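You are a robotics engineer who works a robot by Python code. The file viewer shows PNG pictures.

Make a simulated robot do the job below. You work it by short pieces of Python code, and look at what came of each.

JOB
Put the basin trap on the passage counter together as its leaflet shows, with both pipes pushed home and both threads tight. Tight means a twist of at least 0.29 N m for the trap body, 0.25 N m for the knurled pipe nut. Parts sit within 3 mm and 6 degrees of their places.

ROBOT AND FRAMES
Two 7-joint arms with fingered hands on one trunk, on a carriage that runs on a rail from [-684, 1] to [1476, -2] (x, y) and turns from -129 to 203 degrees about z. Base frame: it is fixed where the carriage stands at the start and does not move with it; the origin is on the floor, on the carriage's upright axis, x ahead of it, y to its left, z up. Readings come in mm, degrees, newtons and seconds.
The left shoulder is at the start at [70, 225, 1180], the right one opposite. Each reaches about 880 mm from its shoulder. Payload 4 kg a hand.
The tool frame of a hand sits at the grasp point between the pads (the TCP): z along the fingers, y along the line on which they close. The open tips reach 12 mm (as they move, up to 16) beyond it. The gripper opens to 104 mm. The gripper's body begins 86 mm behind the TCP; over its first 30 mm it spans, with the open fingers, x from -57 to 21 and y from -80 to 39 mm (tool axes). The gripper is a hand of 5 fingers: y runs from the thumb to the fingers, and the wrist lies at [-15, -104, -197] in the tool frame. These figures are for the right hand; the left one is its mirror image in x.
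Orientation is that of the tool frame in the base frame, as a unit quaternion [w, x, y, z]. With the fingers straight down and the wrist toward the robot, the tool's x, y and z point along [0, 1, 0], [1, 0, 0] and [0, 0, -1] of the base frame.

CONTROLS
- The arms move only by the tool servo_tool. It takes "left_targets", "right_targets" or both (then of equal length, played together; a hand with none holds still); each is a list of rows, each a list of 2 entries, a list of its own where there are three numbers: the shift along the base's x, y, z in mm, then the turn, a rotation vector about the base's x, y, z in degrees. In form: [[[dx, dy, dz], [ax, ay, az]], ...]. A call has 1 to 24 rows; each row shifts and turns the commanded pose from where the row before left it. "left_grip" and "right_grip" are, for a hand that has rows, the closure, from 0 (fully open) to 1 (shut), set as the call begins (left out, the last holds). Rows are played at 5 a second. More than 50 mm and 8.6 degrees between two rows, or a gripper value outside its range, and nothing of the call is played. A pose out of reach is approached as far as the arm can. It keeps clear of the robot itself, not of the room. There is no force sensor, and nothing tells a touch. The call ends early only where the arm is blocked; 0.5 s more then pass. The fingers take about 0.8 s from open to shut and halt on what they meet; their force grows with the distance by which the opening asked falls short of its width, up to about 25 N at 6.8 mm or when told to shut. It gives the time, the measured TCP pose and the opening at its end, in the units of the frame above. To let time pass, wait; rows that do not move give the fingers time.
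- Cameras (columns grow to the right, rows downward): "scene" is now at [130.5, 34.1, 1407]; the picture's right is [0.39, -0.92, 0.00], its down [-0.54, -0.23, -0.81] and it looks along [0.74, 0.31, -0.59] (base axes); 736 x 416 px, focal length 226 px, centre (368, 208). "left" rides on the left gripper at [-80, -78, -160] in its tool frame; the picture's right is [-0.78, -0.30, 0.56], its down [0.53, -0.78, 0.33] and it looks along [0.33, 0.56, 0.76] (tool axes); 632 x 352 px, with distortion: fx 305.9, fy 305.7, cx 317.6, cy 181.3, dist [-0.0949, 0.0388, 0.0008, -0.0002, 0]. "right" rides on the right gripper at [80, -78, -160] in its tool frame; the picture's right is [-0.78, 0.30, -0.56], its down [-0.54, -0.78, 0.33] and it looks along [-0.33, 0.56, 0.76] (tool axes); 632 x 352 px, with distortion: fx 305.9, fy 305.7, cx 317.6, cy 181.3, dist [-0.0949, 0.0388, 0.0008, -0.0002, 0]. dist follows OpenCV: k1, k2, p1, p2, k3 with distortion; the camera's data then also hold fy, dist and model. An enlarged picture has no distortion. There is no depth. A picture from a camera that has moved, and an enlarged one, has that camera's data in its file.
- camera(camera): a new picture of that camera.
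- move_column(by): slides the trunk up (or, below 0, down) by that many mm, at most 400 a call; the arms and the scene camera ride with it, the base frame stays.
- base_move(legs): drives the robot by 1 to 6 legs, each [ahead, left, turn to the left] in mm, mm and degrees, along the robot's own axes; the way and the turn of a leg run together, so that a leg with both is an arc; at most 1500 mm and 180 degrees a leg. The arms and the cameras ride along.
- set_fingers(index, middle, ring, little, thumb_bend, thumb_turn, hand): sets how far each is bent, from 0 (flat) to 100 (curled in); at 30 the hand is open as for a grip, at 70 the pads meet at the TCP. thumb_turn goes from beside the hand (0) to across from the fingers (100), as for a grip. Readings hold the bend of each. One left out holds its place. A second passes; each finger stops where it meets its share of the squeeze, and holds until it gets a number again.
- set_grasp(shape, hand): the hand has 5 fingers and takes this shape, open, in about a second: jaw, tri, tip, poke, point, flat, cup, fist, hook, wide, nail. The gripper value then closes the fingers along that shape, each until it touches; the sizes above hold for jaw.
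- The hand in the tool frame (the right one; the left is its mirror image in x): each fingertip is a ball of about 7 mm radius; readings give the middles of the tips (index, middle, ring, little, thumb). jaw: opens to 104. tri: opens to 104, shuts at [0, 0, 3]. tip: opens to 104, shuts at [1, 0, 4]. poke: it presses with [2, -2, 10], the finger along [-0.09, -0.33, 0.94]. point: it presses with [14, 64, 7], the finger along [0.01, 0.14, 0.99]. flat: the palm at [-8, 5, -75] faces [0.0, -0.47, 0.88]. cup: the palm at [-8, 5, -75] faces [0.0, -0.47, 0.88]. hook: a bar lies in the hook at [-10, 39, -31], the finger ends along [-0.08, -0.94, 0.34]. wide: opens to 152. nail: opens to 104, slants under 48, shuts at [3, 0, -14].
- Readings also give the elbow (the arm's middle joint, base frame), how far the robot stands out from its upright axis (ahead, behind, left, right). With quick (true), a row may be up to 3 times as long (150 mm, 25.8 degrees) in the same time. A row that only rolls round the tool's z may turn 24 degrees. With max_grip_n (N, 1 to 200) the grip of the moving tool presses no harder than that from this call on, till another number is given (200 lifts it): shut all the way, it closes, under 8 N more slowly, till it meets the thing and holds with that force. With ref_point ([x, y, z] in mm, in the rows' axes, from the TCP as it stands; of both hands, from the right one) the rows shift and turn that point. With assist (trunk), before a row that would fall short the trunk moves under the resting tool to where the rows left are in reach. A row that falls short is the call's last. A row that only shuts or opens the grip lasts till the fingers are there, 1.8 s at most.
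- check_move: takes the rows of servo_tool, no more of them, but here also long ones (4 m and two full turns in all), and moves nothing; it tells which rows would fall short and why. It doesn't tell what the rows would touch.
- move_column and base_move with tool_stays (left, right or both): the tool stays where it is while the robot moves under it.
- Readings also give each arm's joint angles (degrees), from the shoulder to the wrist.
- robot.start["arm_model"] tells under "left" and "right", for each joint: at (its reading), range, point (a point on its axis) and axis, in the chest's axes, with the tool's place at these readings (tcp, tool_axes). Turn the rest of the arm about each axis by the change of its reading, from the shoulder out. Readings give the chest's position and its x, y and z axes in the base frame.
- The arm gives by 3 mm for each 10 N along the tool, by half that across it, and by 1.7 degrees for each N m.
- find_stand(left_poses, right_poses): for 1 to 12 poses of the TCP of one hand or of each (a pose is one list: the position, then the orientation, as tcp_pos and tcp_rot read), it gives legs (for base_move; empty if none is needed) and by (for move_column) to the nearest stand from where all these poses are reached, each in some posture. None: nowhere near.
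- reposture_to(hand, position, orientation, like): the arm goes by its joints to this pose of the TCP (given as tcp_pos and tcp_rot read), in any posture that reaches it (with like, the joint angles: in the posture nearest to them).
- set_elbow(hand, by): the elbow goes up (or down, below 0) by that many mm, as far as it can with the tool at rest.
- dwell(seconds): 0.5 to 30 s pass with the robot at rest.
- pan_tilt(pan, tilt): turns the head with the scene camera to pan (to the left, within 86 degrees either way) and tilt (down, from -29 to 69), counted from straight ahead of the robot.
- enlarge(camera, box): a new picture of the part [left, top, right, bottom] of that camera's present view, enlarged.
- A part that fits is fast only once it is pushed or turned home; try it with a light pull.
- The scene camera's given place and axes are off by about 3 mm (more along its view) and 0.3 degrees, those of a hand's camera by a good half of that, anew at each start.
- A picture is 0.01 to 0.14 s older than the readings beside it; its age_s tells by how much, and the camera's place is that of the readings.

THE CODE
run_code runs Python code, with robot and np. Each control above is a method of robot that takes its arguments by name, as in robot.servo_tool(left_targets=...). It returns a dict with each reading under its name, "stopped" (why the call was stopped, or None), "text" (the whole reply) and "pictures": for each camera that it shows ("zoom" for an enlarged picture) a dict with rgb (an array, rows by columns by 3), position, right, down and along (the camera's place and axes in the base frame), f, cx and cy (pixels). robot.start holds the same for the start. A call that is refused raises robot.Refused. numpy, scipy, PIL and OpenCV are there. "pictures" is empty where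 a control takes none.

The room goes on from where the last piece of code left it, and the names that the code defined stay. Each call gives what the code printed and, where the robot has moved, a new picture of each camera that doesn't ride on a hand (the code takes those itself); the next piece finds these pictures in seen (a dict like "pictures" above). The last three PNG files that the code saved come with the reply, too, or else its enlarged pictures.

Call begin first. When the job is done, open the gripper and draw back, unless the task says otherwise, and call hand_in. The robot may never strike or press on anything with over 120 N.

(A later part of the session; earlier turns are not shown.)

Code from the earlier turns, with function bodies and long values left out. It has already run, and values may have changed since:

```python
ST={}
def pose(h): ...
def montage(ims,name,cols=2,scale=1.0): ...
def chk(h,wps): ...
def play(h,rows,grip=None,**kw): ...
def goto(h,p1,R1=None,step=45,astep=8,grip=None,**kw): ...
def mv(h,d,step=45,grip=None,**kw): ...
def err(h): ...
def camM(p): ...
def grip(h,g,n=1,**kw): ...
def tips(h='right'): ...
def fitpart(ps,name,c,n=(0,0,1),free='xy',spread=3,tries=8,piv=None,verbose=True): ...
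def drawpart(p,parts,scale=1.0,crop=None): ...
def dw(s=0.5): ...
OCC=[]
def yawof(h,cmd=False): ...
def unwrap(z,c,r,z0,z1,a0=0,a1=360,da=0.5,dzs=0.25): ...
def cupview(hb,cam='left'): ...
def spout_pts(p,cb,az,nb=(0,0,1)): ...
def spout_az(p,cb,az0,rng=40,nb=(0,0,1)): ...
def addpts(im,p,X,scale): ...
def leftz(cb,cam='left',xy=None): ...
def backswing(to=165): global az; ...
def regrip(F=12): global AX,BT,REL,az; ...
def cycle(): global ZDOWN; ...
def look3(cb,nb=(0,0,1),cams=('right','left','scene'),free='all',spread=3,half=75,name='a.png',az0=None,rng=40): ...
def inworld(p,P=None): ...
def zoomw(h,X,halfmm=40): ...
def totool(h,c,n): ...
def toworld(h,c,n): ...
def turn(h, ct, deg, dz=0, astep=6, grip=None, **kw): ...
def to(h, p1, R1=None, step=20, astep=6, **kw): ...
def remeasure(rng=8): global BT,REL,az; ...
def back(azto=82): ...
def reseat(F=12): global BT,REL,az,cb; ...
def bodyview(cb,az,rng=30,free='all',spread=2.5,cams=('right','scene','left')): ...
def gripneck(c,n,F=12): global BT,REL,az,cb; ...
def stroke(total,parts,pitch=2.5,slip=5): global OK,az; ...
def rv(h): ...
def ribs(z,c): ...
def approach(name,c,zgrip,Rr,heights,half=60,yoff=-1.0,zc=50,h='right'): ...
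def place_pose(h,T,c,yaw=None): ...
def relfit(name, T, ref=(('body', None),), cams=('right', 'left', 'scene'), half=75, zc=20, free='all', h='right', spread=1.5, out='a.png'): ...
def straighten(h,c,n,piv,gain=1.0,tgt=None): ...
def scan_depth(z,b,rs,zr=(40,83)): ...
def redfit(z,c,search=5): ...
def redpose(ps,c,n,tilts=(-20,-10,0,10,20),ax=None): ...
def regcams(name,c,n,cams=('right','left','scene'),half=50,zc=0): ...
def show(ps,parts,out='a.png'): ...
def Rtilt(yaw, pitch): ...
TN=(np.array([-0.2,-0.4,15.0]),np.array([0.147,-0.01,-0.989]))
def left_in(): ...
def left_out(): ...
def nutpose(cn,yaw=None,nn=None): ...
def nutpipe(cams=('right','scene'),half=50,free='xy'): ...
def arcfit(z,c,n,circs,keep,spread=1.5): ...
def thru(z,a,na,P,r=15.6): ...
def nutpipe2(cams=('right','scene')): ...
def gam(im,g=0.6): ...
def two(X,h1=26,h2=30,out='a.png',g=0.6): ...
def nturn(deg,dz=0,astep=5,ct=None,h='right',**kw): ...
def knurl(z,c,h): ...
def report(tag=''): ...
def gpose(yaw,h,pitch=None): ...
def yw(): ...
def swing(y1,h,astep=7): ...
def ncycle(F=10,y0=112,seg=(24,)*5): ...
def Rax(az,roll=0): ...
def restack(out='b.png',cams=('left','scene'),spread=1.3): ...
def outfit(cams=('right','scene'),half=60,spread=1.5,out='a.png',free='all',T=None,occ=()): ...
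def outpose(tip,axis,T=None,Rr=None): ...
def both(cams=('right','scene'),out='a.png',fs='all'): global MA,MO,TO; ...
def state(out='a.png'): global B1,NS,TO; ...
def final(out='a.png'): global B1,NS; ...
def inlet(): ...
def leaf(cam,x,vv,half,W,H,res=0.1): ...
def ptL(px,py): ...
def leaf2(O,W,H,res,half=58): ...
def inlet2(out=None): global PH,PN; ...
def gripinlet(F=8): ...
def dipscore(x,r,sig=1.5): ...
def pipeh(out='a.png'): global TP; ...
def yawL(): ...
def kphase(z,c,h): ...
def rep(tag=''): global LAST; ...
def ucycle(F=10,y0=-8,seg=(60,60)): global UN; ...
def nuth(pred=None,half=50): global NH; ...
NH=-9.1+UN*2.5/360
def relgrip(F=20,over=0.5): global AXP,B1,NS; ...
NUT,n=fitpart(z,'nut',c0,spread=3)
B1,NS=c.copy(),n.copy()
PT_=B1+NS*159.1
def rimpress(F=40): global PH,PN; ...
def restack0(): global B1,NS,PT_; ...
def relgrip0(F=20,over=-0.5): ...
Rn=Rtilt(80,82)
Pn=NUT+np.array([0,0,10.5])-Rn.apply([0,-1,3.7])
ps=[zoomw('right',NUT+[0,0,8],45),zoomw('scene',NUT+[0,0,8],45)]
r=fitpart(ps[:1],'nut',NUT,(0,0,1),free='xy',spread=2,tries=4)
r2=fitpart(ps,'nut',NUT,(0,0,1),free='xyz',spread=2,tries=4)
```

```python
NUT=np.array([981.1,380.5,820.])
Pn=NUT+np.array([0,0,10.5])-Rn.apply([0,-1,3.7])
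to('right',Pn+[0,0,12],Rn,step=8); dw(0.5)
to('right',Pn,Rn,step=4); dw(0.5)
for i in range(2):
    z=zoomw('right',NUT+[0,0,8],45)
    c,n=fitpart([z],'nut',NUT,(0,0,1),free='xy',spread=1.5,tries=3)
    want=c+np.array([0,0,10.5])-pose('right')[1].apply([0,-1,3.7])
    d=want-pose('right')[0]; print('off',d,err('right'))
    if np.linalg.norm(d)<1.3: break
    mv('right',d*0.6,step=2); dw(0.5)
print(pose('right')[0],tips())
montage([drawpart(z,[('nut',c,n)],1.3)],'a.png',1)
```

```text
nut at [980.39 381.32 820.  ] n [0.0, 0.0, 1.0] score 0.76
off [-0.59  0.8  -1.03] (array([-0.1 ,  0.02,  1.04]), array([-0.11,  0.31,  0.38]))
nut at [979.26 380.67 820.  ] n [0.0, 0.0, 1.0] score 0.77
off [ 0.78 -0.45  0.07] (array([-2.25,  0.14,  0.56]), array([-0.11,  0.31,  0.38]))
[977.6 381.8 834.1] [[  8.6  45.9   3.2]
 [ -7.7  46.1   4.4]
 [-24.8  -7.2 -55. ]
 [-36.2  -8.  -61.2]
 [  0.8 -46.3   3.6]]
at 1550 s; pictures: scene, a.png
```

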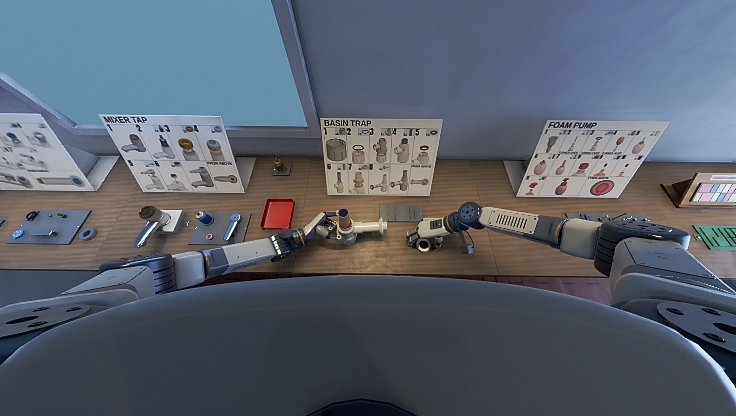

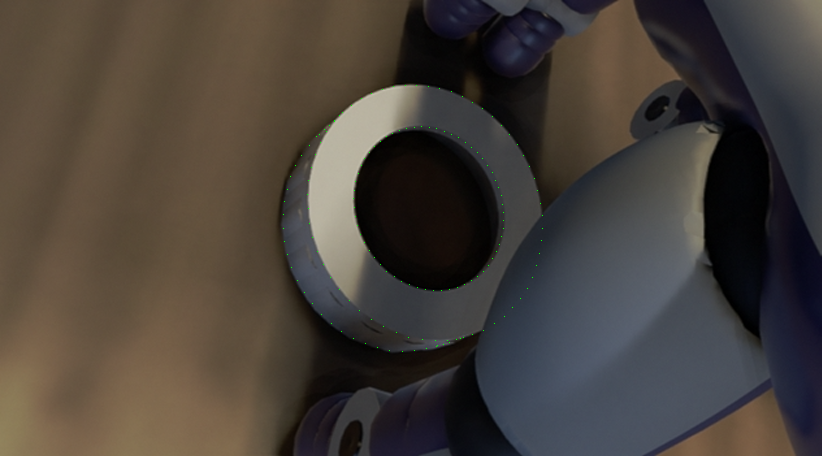

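```python
grip('right',0.42,1,max_grip_n=7)
grip('right',1.0,3,max_grip_n=7); dw(0.5)
grip('right',1.0,2,max_grip_n=12); dw(0.5)
print(ST['right_grip_width'],tips())
mv('right',[0,0,10],step=3); mv('right',[0,0,40],step=10); dw(0.5)
print(ST['right_grip_width'])
p,Rr=pose('right')
c0=p+Rr.apply(TN[0]); n0=Rr.apply(TN[1])
ps=[zoomw('right',c0+n0*8,45),zoomw('scene',c0+n0*8,45)]
c,n=fitpart(ps,'nut',c0,n0,free='all',spread=1.5,tries=5)
print('tool',Rr.inv().apply(c-p),Rr.inv().apply(n))
c2,n2=fitpart(ps[:1],'nut',c0,n0,free='all',spread=1.5,tries=5)
print('tool (right only)',Rr.inv().apply(c2-p),Rr.inv().apply(n2))
montage([drawpart(q,[('nut',c,n)],1.3) for q in ps],'a.png',2)
```

```text
43.3 [[  8.6  27.7   3.9]
 [ -9.   27.7   4.9]
 [-24.9  -4.2 -64.7]
 [-37.3  -4.5 -71.2]
 [  0.4 -31.6   2.3]]
43.1
nut at [979.73 380.16 870.28] n [-0.023, 0.016, 1.0] score 0.73
tool [-0.58 -0.89 13.27] [ 0.13  0.03 -0.99]
nut at [980.12 380.06 870.9 ] n [-0.036, 0.009, 0.999] score 0.66
tool (right only) [-0.45 -1.29 12.66] [ 0.14  0.04 -0.99]
at 1557 s; pictures: scene, a.png
```

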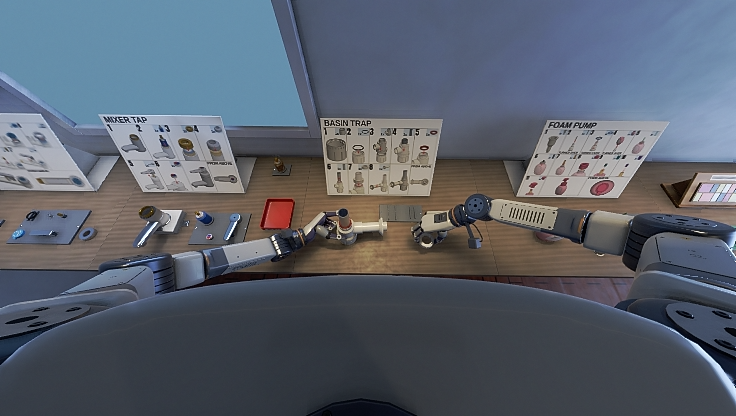

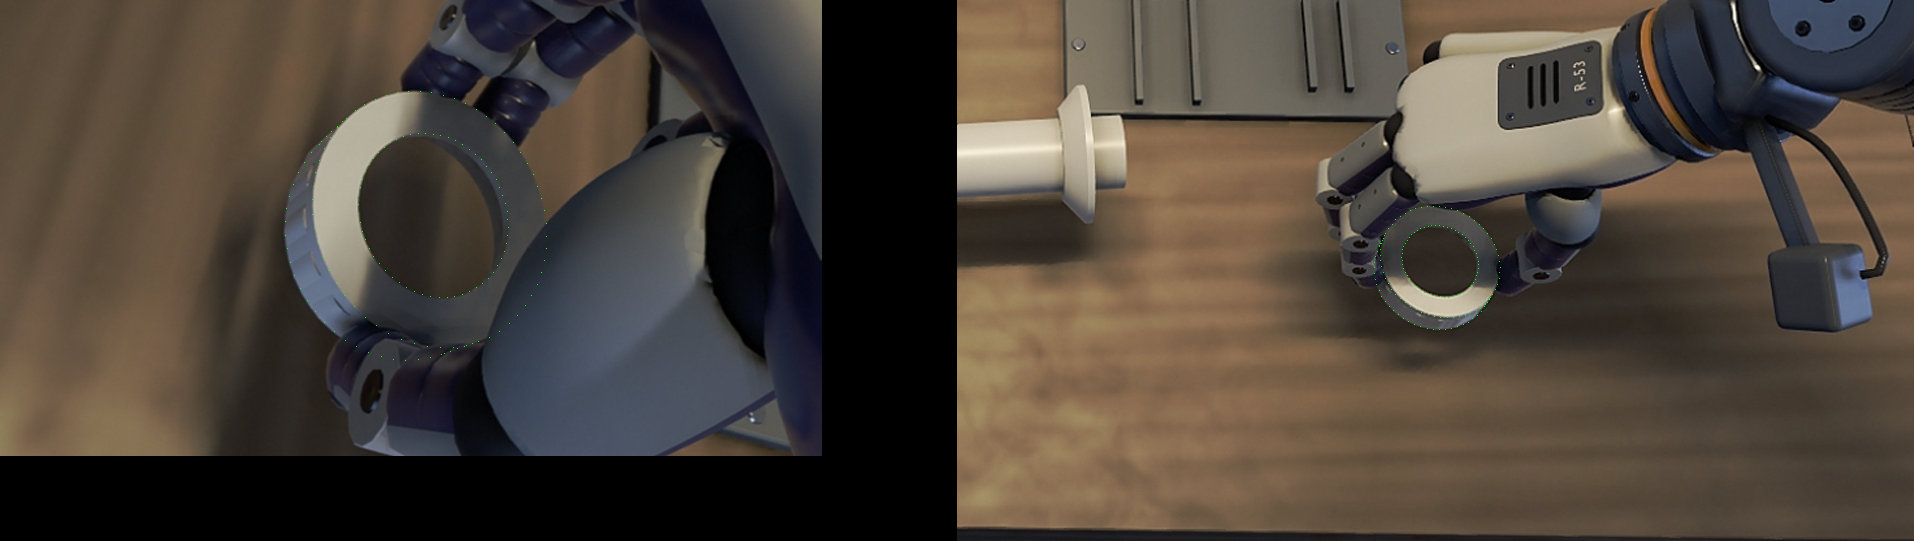

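```python
nn=np.array([0.135,0.025,-0.99]); nn/=np.linalg.norm(nn)
TN=(np.array([-0.5,-1.05,13.1]),nn)
NS=np.array([0.0,0.004,1.0]); NS/=np.linalg.norm(NS)
PT_=B1+NS*158.6
P1,R1=nutpose(PT_+NS*25,yaw=100)
print(P1)
goto('right',[pose('right')[0][0]-20,385,P1[2]+10],step=30)
goto('right',P1+[0,0,10],R1,step=25,astep=5)
P1,R1=nutpose(PT_+NS*8,yaw=100)
to('right',P1,R1,step=6); dw(0.5)
print(pose('right')[0],ST['right_grip_width'])
print(nutpipe2(('right','scene')))
```

```text
[ 700.47  414.85 1058.82]
[ 701.   414.7 1043.2] 43.0
right lateral [-0.47 -0.25  0.  ] h 9.4 s 0.74 slope [ 0.46 -0.22  0.  ]
scene lateral [ 0.17 -1.38  0.01] h 9.4 s 0.83 slope [ 0.13 -0.51  0.  ]
([array([-0.47, -0.25,  0.  ]), array([ 0.17, -1.38,  0.01])], [array([ 0.46, -0.22,  0.  ]), array([ 0.13, -0.51,  0.  ])])
at 1564 s; pictures: scene, a.png
```

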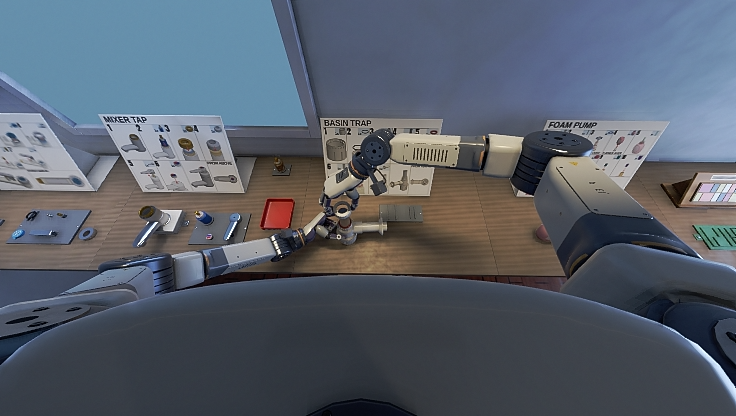

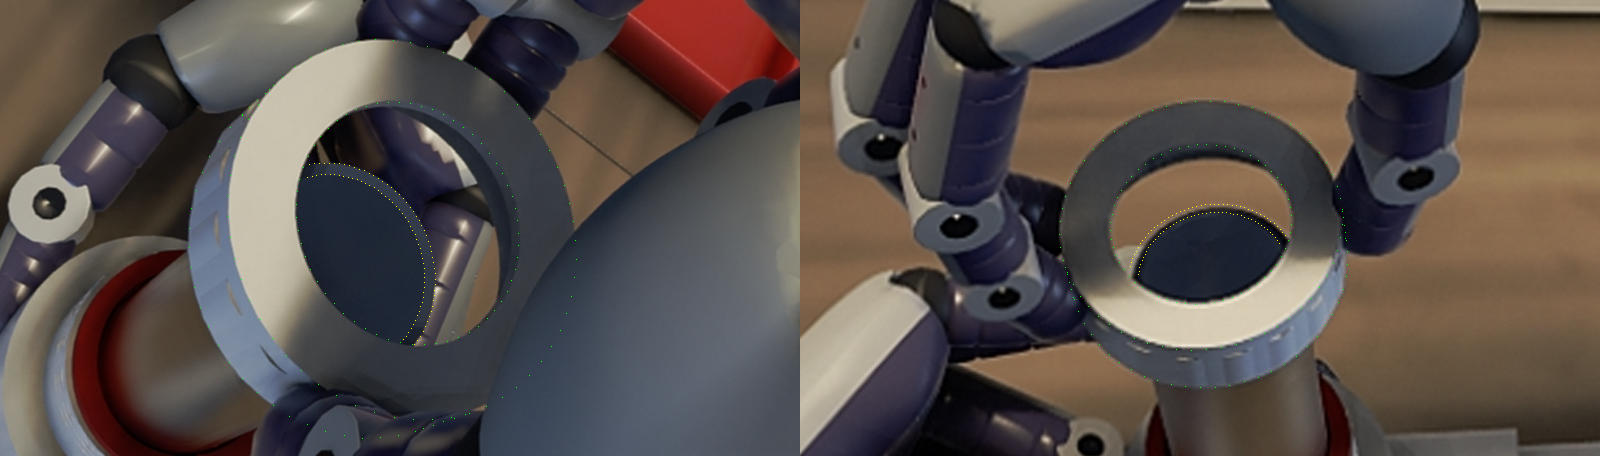

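```python
mv('right',[0,0,-18],step=3); dw(0.5)
print(pose('right')[0],err('right')[0])
L=nutpipe2(('right',))
```

```text
[ 700.3  414.  1025.5] [-0.17 -0.78  1.68]
right lateral [-1.31 -1.17  0.  ] h -8.3 s 0.69 slope [ 0.5  -0.25  0.  ]
at 1566 s; pictures: scene, a.png
```

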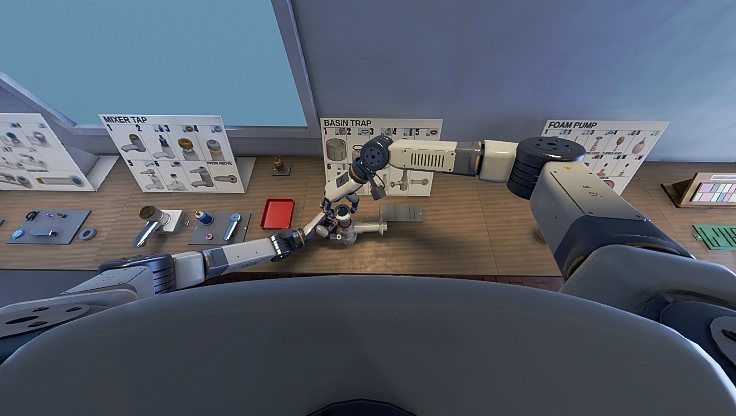

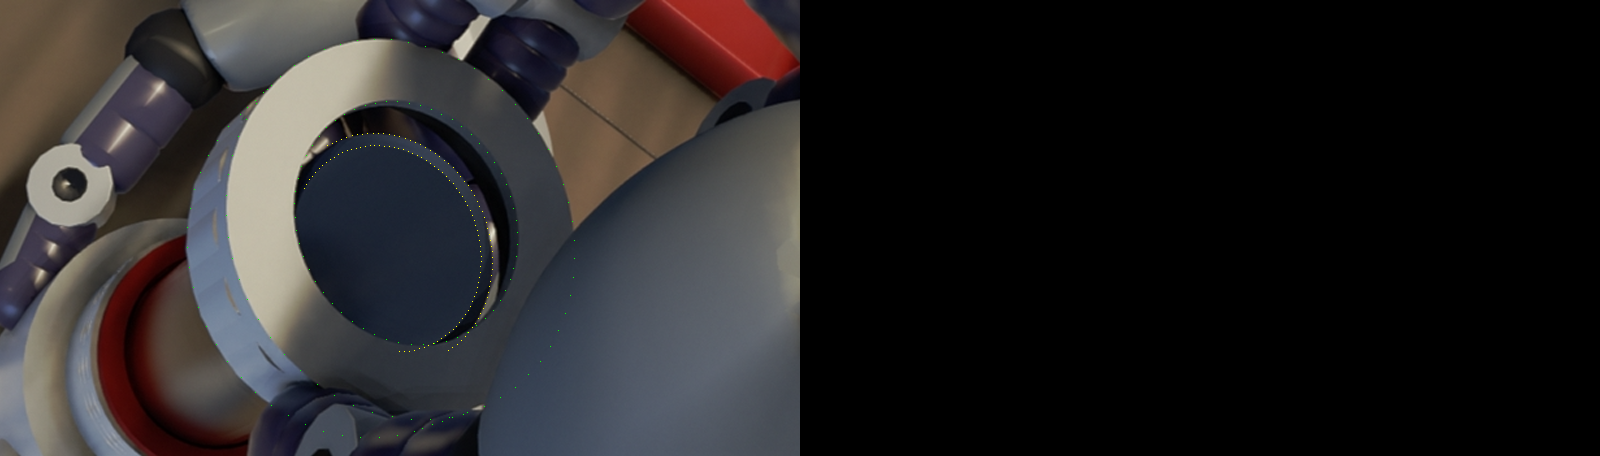

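```python
lat=L[0][0]
for i in range(4):
    d=-lat*0.6; d[2]=-0.7
    mv('right',d,step=2); dw(0.5)
    print(pose('right')[0],err('right')[0])
    L=nutpipe2(('right',)); lat=L[0][0]
    if np.hypot(*lat[:2])<0.6: break
```

```text
[ 701.4  415.6 1023.2] [0.14 0.12 0.08]
right lateral [-0.68  0.39 -0.  ] h -10.6 s 0.77 slope [ 0.51 -0.24  0.  ]
[ 702.1  416.2 1023.8] [0.43 0.95 1.38]
right lateral [ 2.    0.02 -0.  ] h -10.0 s 0.73 slope [ 0.52 -0.24  0.  ]
[ 700.9  414.9 1021.2] [ 0.43 -0.34 -0.52]
right lateral [-1.42  0.3  -0.  ] h -12.6 s 0.76 slope [ 0.51 -0.24  0.  ]
[ 701.8  414.8 1020.8] [ 0.48 -0.26 -0.22]
right lateral [-0.27  0.64 -0.  ] h -13.0 s 0.72 slope [ 0.52 -0.24  0.  ]
at 1570 s; pictures: scene, a.png
```

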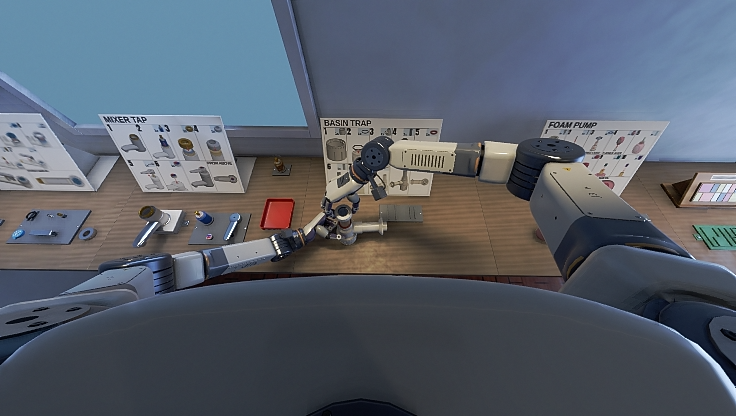

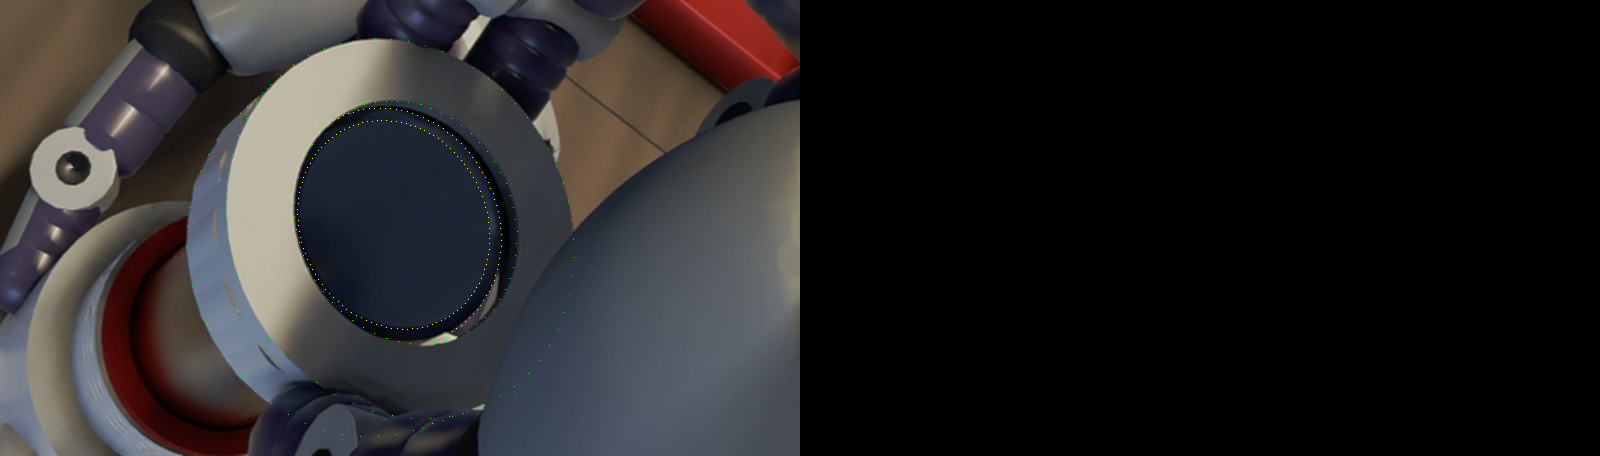

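```python
for i in range(4):
    mv('right',[0,-0.05,-2],step=1); dw(0.5)
    print(pose('right')[0],err('right')[0],rv('right'),ST['right_grip_width'])
    if err('right')[0][2]>2.6: break
c0=pose('right')[0]+pose('right')[1].apply(TN[0])
montage([zoomw('right',c0+[0,0,10],40),zoomw('left',c0,70)],'a.png',2,1.2)
```

```text
[ 700.7  415.3 1020.6] [-0.62  0.29  1.58] [-0.17 -0.13  0.08] 43.2
[ 702.1  415.2 1018.2] [0.78 0.24 1.18] [-0.17 -0.13  0.08] 43.2
[ 701.5  415.6 1015.3] [0.18 0.69 0.28] [-0.17 -0.13  0.08] 43.2
[ 700.7  415.6 1013.6] [-0.62  0.74  0.58] [-0.17 -0.13  0.08] 43.3
at 1576 s; pictures: scene, a.png
```

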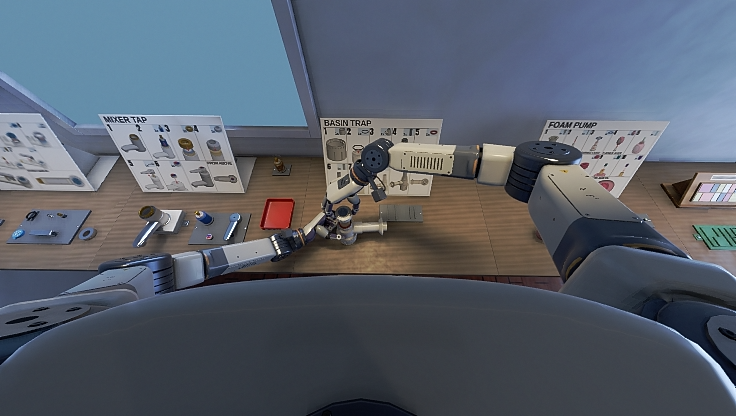

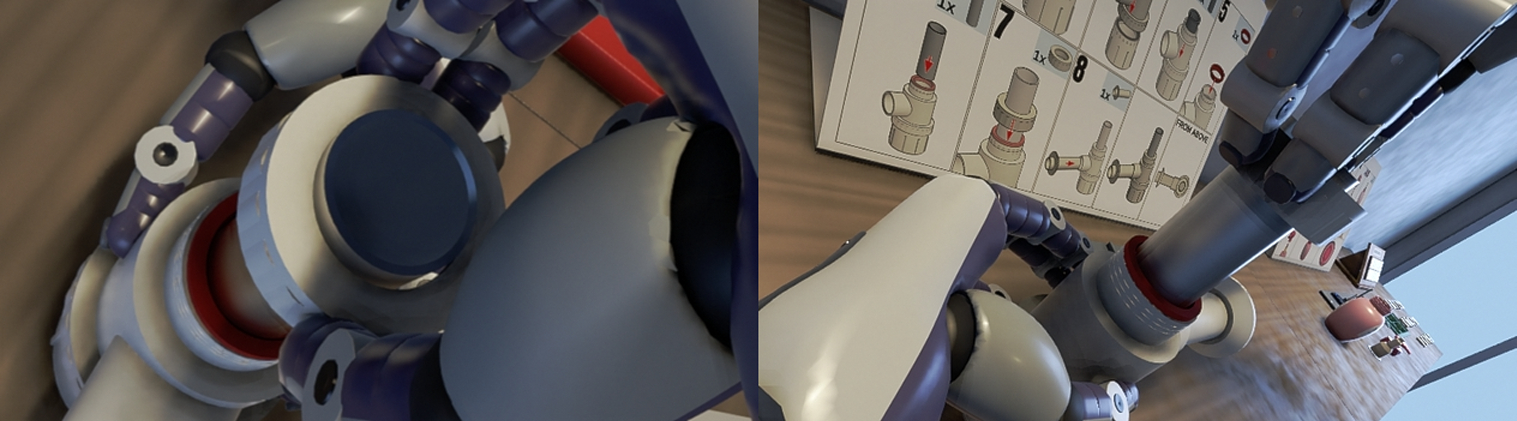

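```python
for i in range(5):
    mv('right',[0,0,-9],step=3); dw(0.5)
    print(pose('right')[0],err('right')[0],rv('right'),ST['right_grip_width'],'L',pose('left')[0])
    if err('right')[0][2]>3: break
c0=pose('right')[0]+pose('right')[1].apply(TN[0])
print('nut bottom',c0,'h',(c0-B1)@NS-83.4)
montage([zoomw('right',c0+[0,0,10],50),zoomw('left',c0+[0,0,10],70)],'a.png',2,1.2)
```

```text
[ 701.3  415.7 1005.1] [-0.02  0.84  1.08] [-0.17 -0.13  0.08] 43.3 L [699.4 416.5 903.4]
[700.4 416.5 996.4] [-0.92  1.64  1.38] [-0.17 -0.13  0.08] 43.3 L [699.4 416.5 903.3]
[701.8 415.8 987.6] [0.48 0.94 1.58] [-0.17 -0.13  0.08] 43.0 L [699.4 416.4 903.4]
[702.6 415.  978.9] [1.28 0.14 1.88] [-0.17 -0.13  0.08] 42.7 L [699.4 416.5 903.4]
[702.5 414.3 968.1] [ 1.18 -0.56  0.08] [-0.17 -0.13  0.08] 42.4 L [699.4 416.4 903.4]
nut bottom [703.47 413.08 955.04] h 9.485140071709182
at 1584 s; pictures: scene, a.png
```

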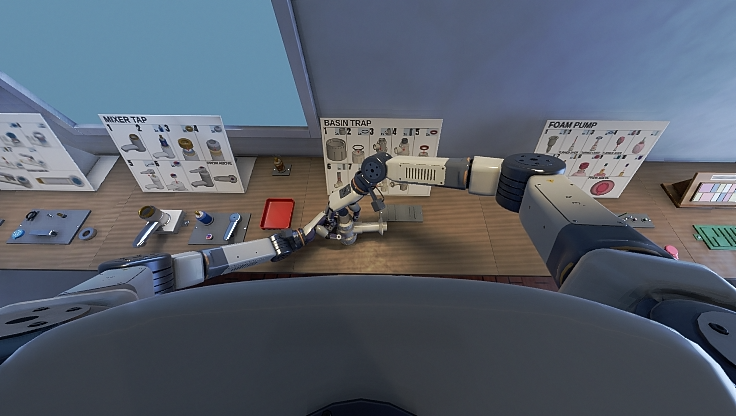

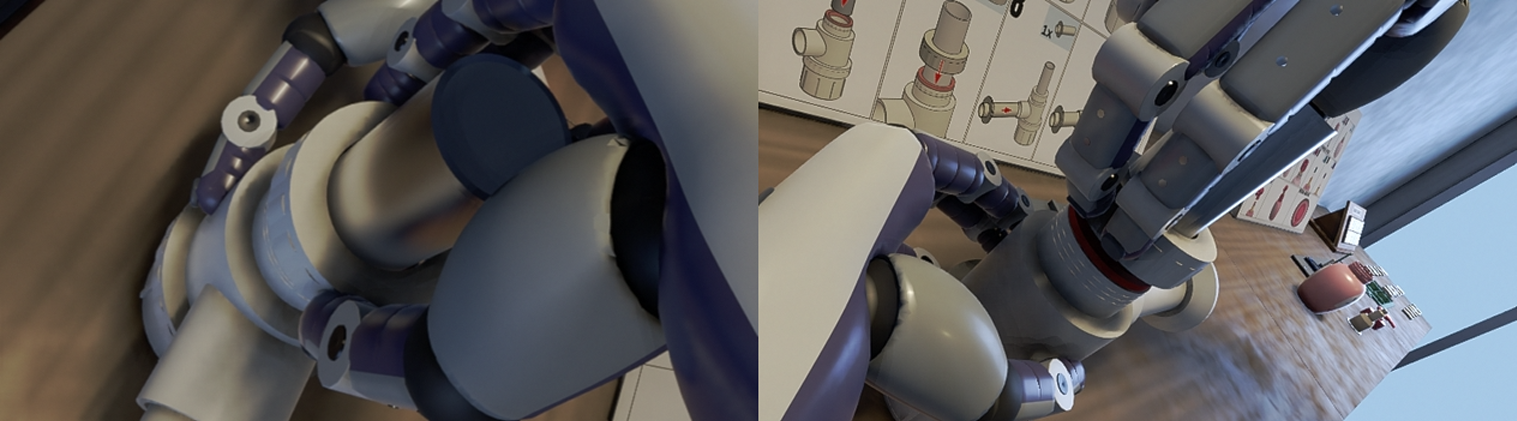

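```python
p,Rr=pose('right')
c0=p+Rr.apply(TN[0]); n0=Rr.apply(TN[1])
ps=[zoomw('right',c0+[0,0,5],45),zoomw('left',c0+[0,0,5],55),zoomw('scene',c0+[0,0,5],50)]
OCC.clear()
c,n=fitpart(ps,'nuts',c0,n0,free='all',spread=1.5,tries=5)
print('tool',Rr.inv().apply(c-p),Rr.inv().apply(n), 'n0',n0)
cb,nb=fitpart(ps,'barrel',B1,NS,free='xyz',spread=1.2,tries=4)
print('nut - neck top',c-(cb+NS*83.4))
print(tips())
montage([drawpart(q,[('nuts',c,n),('barrel',cb,nb)],1.3) for q in ps],'a.png',2)
```

```text
nuts at [703.23 412.76 955.17] n [0.004, 0.03, 1.0] score 0.52
tool [-0.21 -0.76 13.02] [ 0.11  0.01 -0.99] n0 [-0.    0.01  1.  ]
barrel at [702.08 411.99 862.13] n [0.0, 0.004, 1.0] score 0.58
nut - neck top [1.15 0.43 9.65]
[[  7.9  27.8   2.7]
 [ -9.3  28.4   2.6]
 [-24.9  -4.2 -64.7]
 [-37.3  -4.5 -71.2]
 [  1.3 -30.8   3.6]]
at 1584 s; pictures: a.png
```

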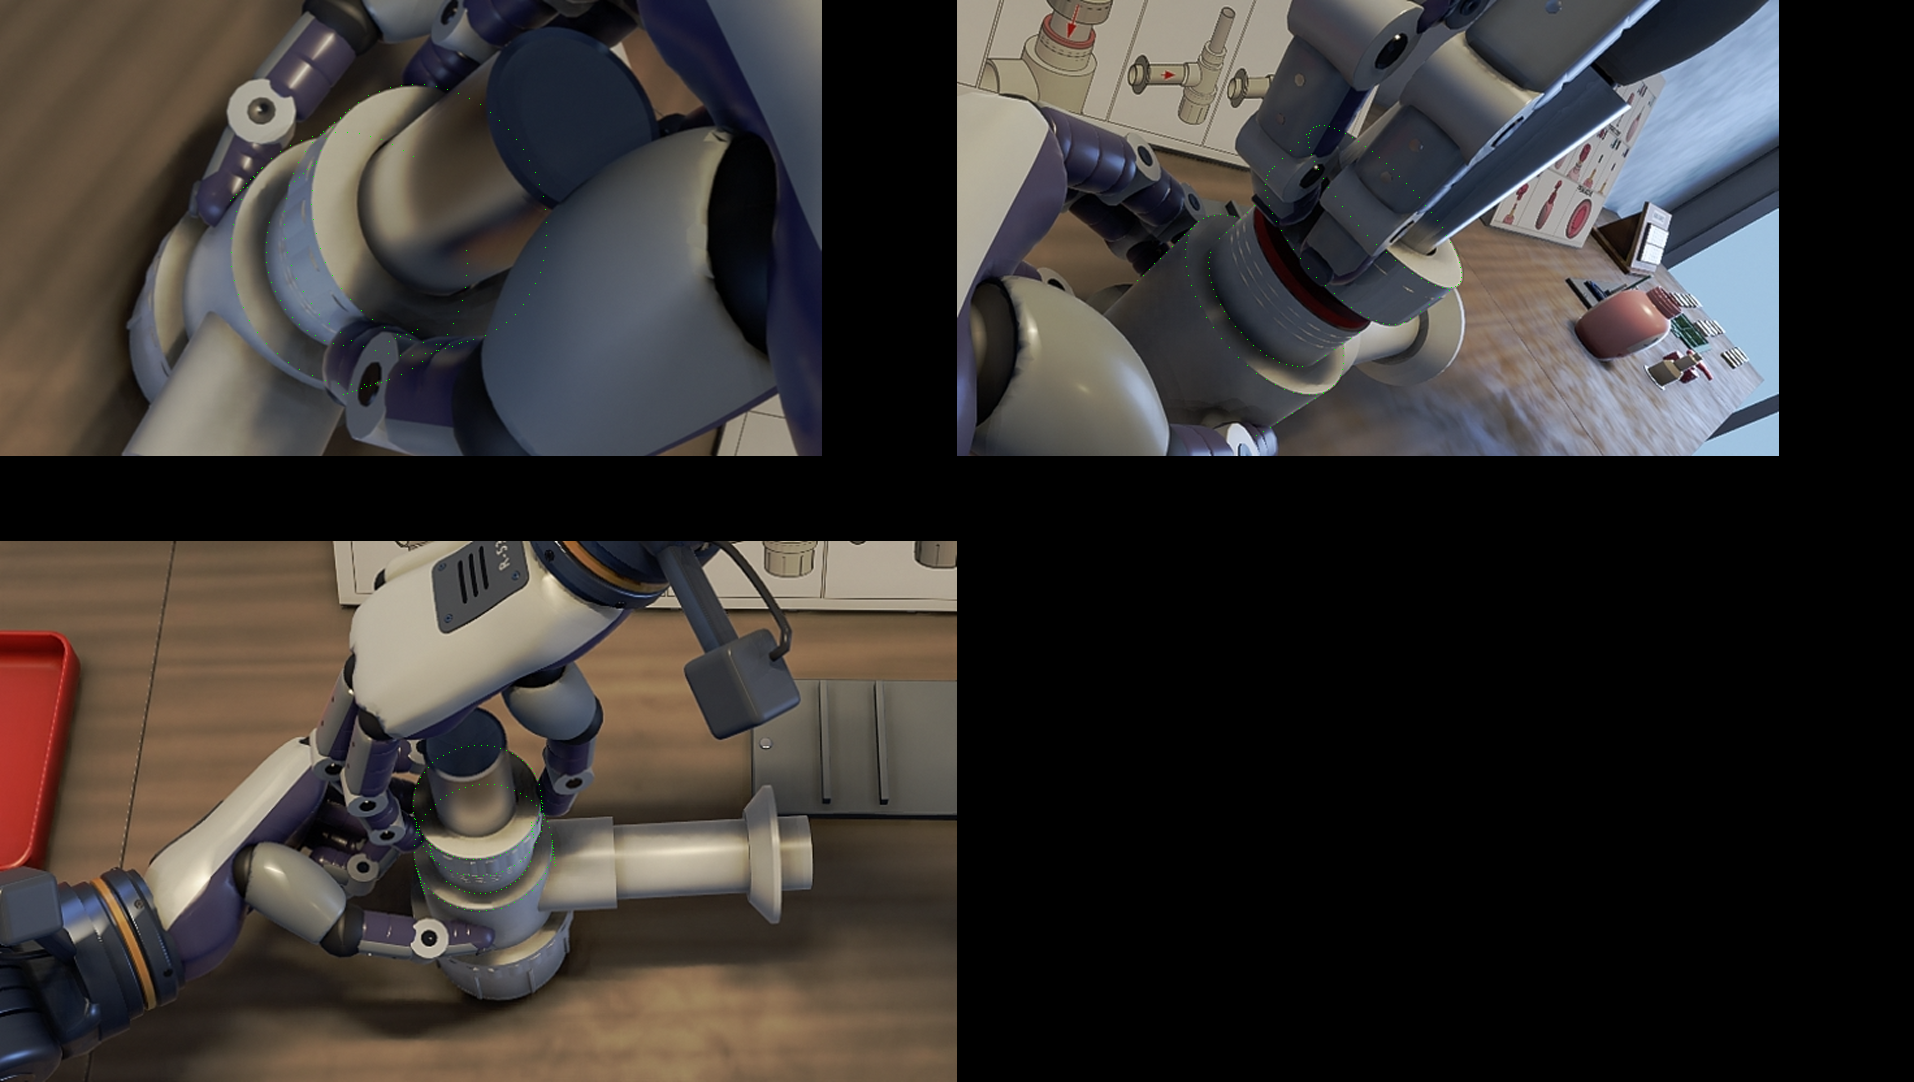

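```python
nn=Rr.inv().apply(n)*0.6+TN[1]*0.4; nn/=np.linalg.norm(nn)
TN=(Rr.inv().apply(c-p)*0.6+TN[0]*0.4,nn)
play('right',[[[-0.7,-0.2,-1.0],[0.9,0,0]]]); dw(0.5)
for i in range(8):
    mv('right',[0,0,-2],step=1); dw(0.5)
    p,Rr=pose('right'); c0=p+Rr.apply(TN[0])
    print(p,err('right')[0],rv('right'),ST['right_grip_width'],'h %.1f'%((c0-B1)@NS-83.4),'L',pose('left')[0])
    if err('right')[0][2]>2.8: break
n0=Rr.apply(TN[1])
ps=[zoomw('right',c0+[0,0,5],45),zoomw('left',c0+[0,0,5],55),zoomw('scene',c0+[0,0,5],50)]
OCC.clear()
c,n=fitpart(ps,'nuts',c0,n0,free='all',spread=1.5,tries=5)
cb,nb=fitpart(ps,'barrel',B1,NS,free='xyz',spread=1.2,tries=4)
print('nut - neck top',c-(cb+NS*83.4))
montage([drawpart(q,[('nuts',c,n),('barrel',cb,nb)],1.3) for q in ps[:2]],'a.png',2)
```

```text
[701.6 416.  965.5] [0.98 1.34 0.48] [-0.09 -0.2   0.16] 43.1 h 6.9 L [699.4 416.5 903.4]
[702.8 415.4 963.8] [2.18 0.74 0.78] [-0.09 -0.2   0.16] 43.1 h 5.2 L [699.4 416.5 903.4]
[702.  416.3 963.2] [1.38 1.64 2.18] [-0.09 -0.2   0.16] 43.1 h 4.6 L [699.4 416.5 903.4]
[700.2 416.3 961.3] [-0.42  1.64  2.28] [-0.09 -0.2   0.16] 43.1 h 2.7 L [699.3 416.5 903.4]
[701.  416.6 958.7] [0.38 1.94 1.68] [-0.19  0.02 -0.02] 43.1 h 0.2 L [699.4 416.4 903.4]
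[701.  414.5 957. ] [ 0.38 -0.16  1.98] [-0.1  -0.05 -0.01] 38.2 h -1.6 L [699.3 416.6 903.4]
[701.9 415.4 954.5] [1.28 0.74 1.48] [-0.1  -0.04  0.15] 38.3 h -4.1 L [699.3 416.5 903.5]
[701.8 415.1 954. ] [1.18 0.44 2.98] [ 0.05  0.12 -0.03] 38.6 h -4.6 L [699.2 416.3 903.5]
nuts at [703.09 412.74 941.76] n [-0.039, 0.023, 0.999] score 0.52
barrel at [703.59 412.85 864.16] n [0.0, 0.004, 1.0] score 0.50
nut - neck top [-0.5  -0.44 -5.8 ]
at 1595 s; pictures: scene, a.png
```

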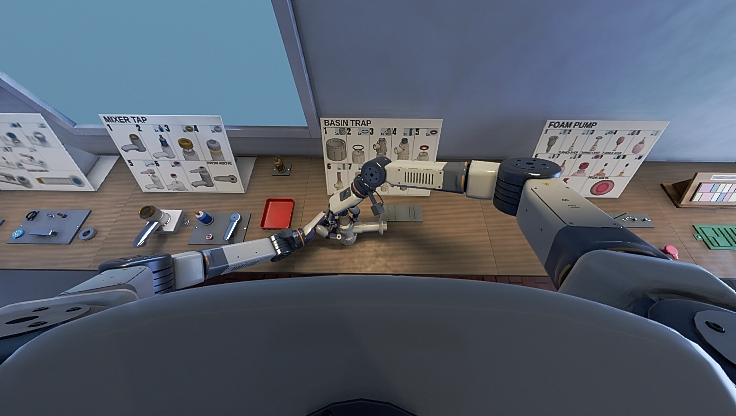

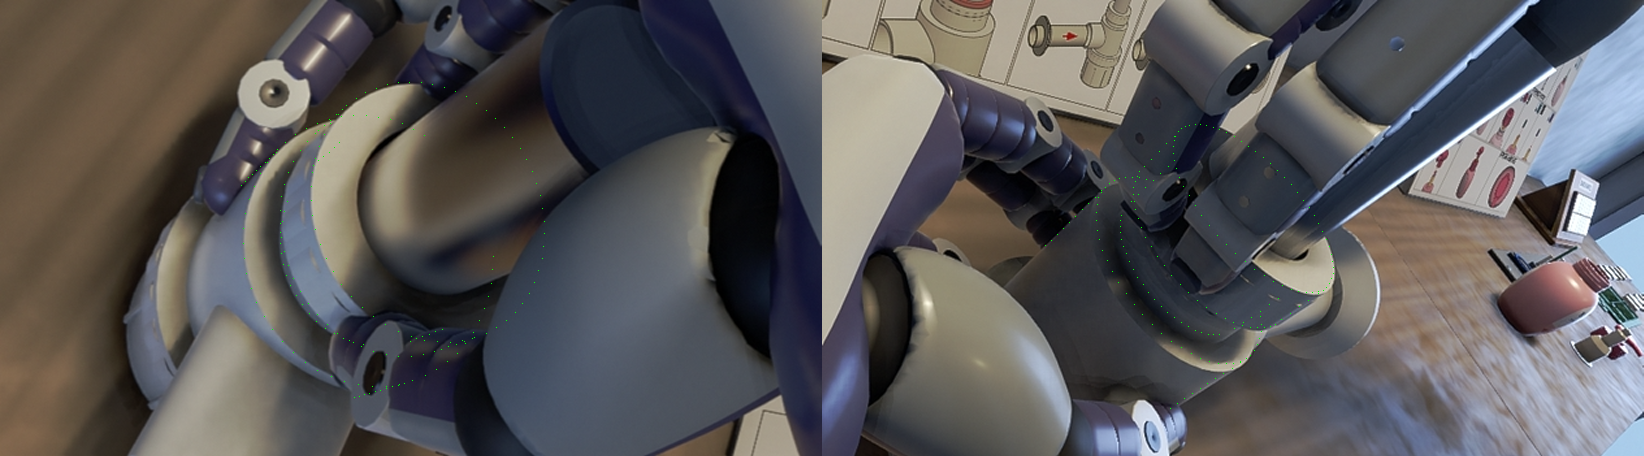

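```python
print(tips())
a=zoomw('scene',c+[0,0,25],60); b=zoomw('left',c+[0,0,10],42); d=zoomw('right',c+[0,0,20],70)
montage([gam(a['rgb'],0.7) if False else a,b,d],'a.png',2,1.25)
```

```text
[[  9.3  25.    4. ]
 [ -8.9  26.5   3.9]
 [-24.9  -4.2 -64.7]
 [-37.3  -4.5 -71.2]
 [  1.4 -28.9   2.9]]
at 1595 s; pictures: a.png
```

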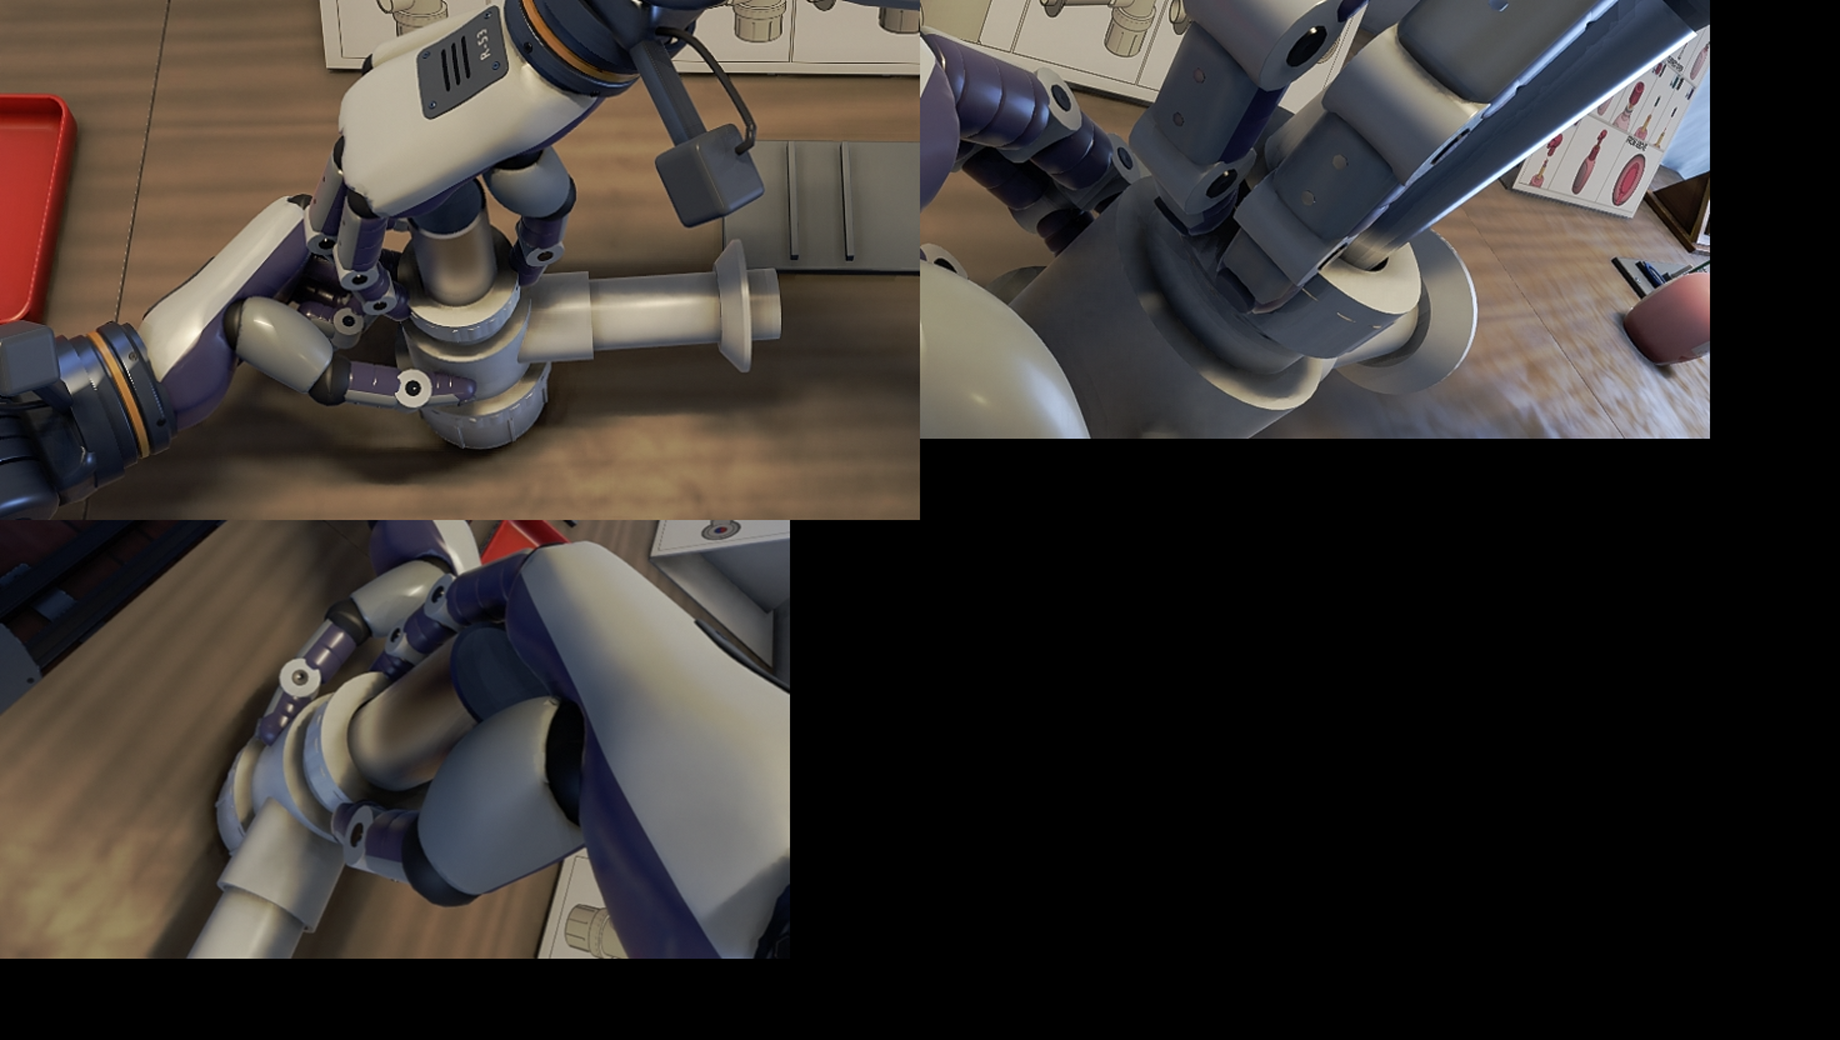

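```python
mv('right',[0,0,0.8],step=1); dw(0.5)
UN=890
AXP=B1+NS*83.4+np.array([0.6,0,-0.7])
rep('start')
for i in range(4):
    nturn(-24,-24*2.5/360); dw(0.5); UN-=24
    rep('t%d'%i)
    if abs(rv('right')[2])>0.8 or ST['right_grip_width']<33: break
c0=B1+NS*83.4
montage([zoomw('scene',c0+[0,0,25],60),zoomw('left',c0+[0,0,5],50)],'a.png',2,1.25)
```

```text
start yaw 100.2 h -2.8 s 0.50 body [702.7 412.2] ph 5.6 rel 5.5 q 0.38 err [1.1 0.8 2.3] rvR 0.15 yawL 0.16 w 38.6 43.5
t0 yaw 76.2 h -3.1 s 0.52 body [702.8 412.5] ph 3.3 rel 7.1 q 0.61 err [1.2 1.  2.3] rvR 0.14 yawL 0.16 w 38.5 43.5
t1 yaw 52.3 h -3.5 s 0.55 body [702.6 412.7] ph 19.0 rel 6.7 q 0.68 err [1.4 0.4 4.3] rvR 0.32 yawL 0.25 w 37.7 43.5
t2 yaw 28.2 h -3.6 s 0.65 body [702.4 412.6] ph 15.8 rel 7.5 q 0.70 err [1.4 0.2 4.3] rvR 0.21 yawL 0.16 w 37.5 43.5
t3 yaw 4.4 h -3.7 s 0.63 body [702.7 412.4] ph 12.1 rel 7.7 q 0.66 err [0.3 0.6 2.6] rvR 0.38 yawL 0.16 w 37.5 43.5
at 1603 s; pictures: scene, a.png
```

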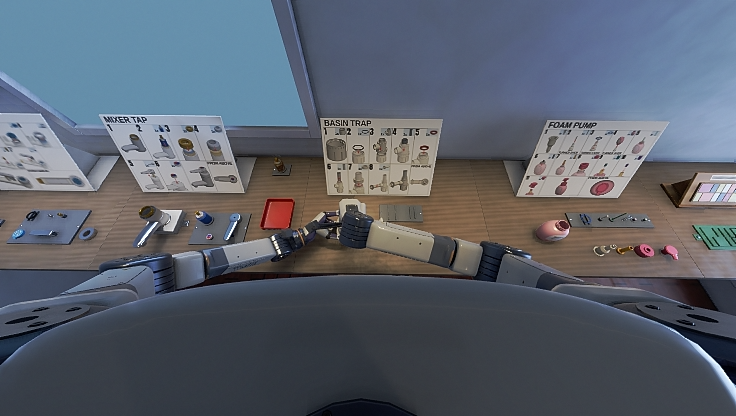

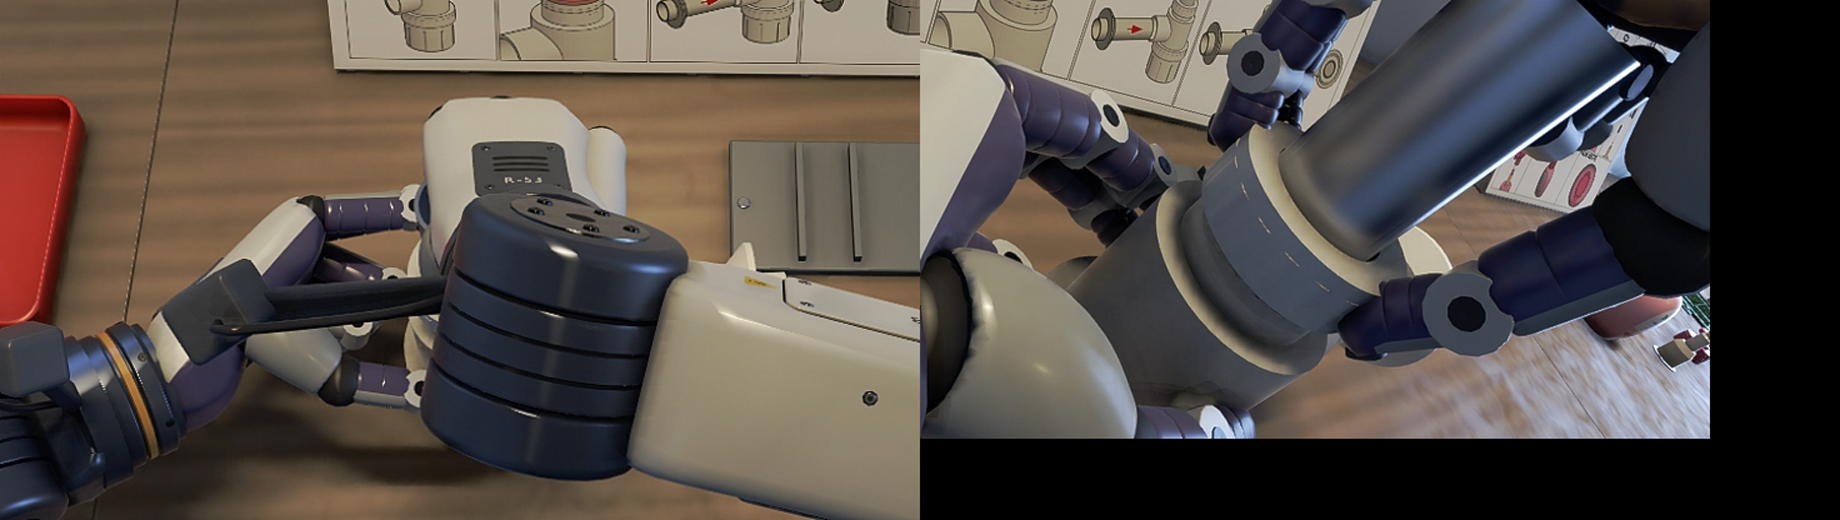

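```python
print(tips('left'))
mv('right',[0,0,1.0],step=1)
grip('right',1.0,1,max_grip_n=4)
grip('right',0.3,3); dw(0.5)
print(pose('right')[0],ST['right_grip_width'])
swing(60,NH); dw(0.5)
swing(112,NH); dw(0.5)
print(pose('right')[0],yw(),err('right'))
relgrip(16)
print(B1,NS,AXP)
```

```text
[[ -9.4  27.7   4.1]
 [  8.7  27.7   4. ]
 [ 25.5  -4.3 -65.4]
 [ 36.8  -6.5 -70.6]
 [  0.2 -32.6   2.9]]
[702.6 415.4 954.1] 75.3
Traceback (most recent call last):
  File "code234", line 6, in <module>
    swing(60,NH); dw(0.5)
    ~~~~~^^^^^^^
  File "code137", line 10, in swing
    return play('right',rows)
  File "code20", line 10, in play
    r=upd(robot.servo_tool(**a,**kw))
          ~~~~~~~~~~~~~~~~^^^^^^^^^^
Refused: row 1 steps farther than a row can; nothing moved
at 1607 s; pictures: scene
```

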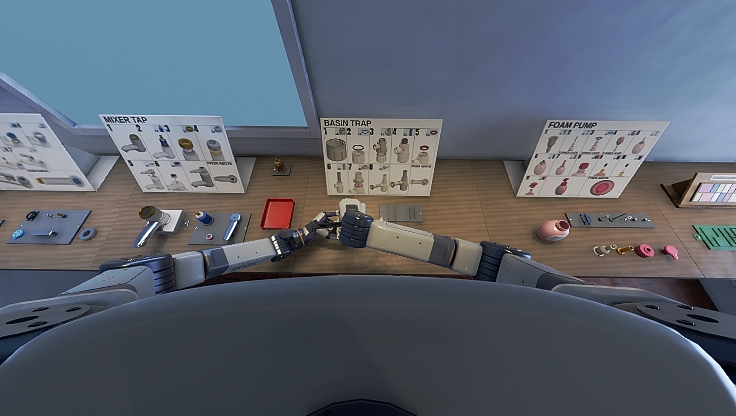

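```python
P,Rg=gpose(yw(),NH)
print(P,pose('right')[0])
to('right',P,Rg,step=3,astep=4); dw(0.5)
swing(112,NH); dw(0.5)
print(pose('right')[0],yw(),err('right'))
relgrip(16)
print(B1,NS,AXP)
```

```text
[703.39 414.11 953.37] [702.6 415.4 954.1]
[699.8 414.2 952.6] 111.91404611883269 (array([-1.01, -0.18, -0.77]), array([-0.15,  0.15, -0.09]))
stk at [702.08 412.95 861.7 ] n [0.005, 0.004, 1.0] score 0.61
left off [-0.57 -2.47  0.87]
left off [ 1.83  0.43 -1.53]
stk at [701.55 412.49 862.46] n [0.005, 0.005, 1.0] score 0.62
[[  7.57  34.35   8.55]
 [  0.83  33.74  -9.54]
 [ -2.43 -32.88  -1.13]] 49.9
[701.55 412.49 862.46] [0. 0. 1.] [701.93 412.87 945.06]
at 1622 s; pictures: scene, b.png
```

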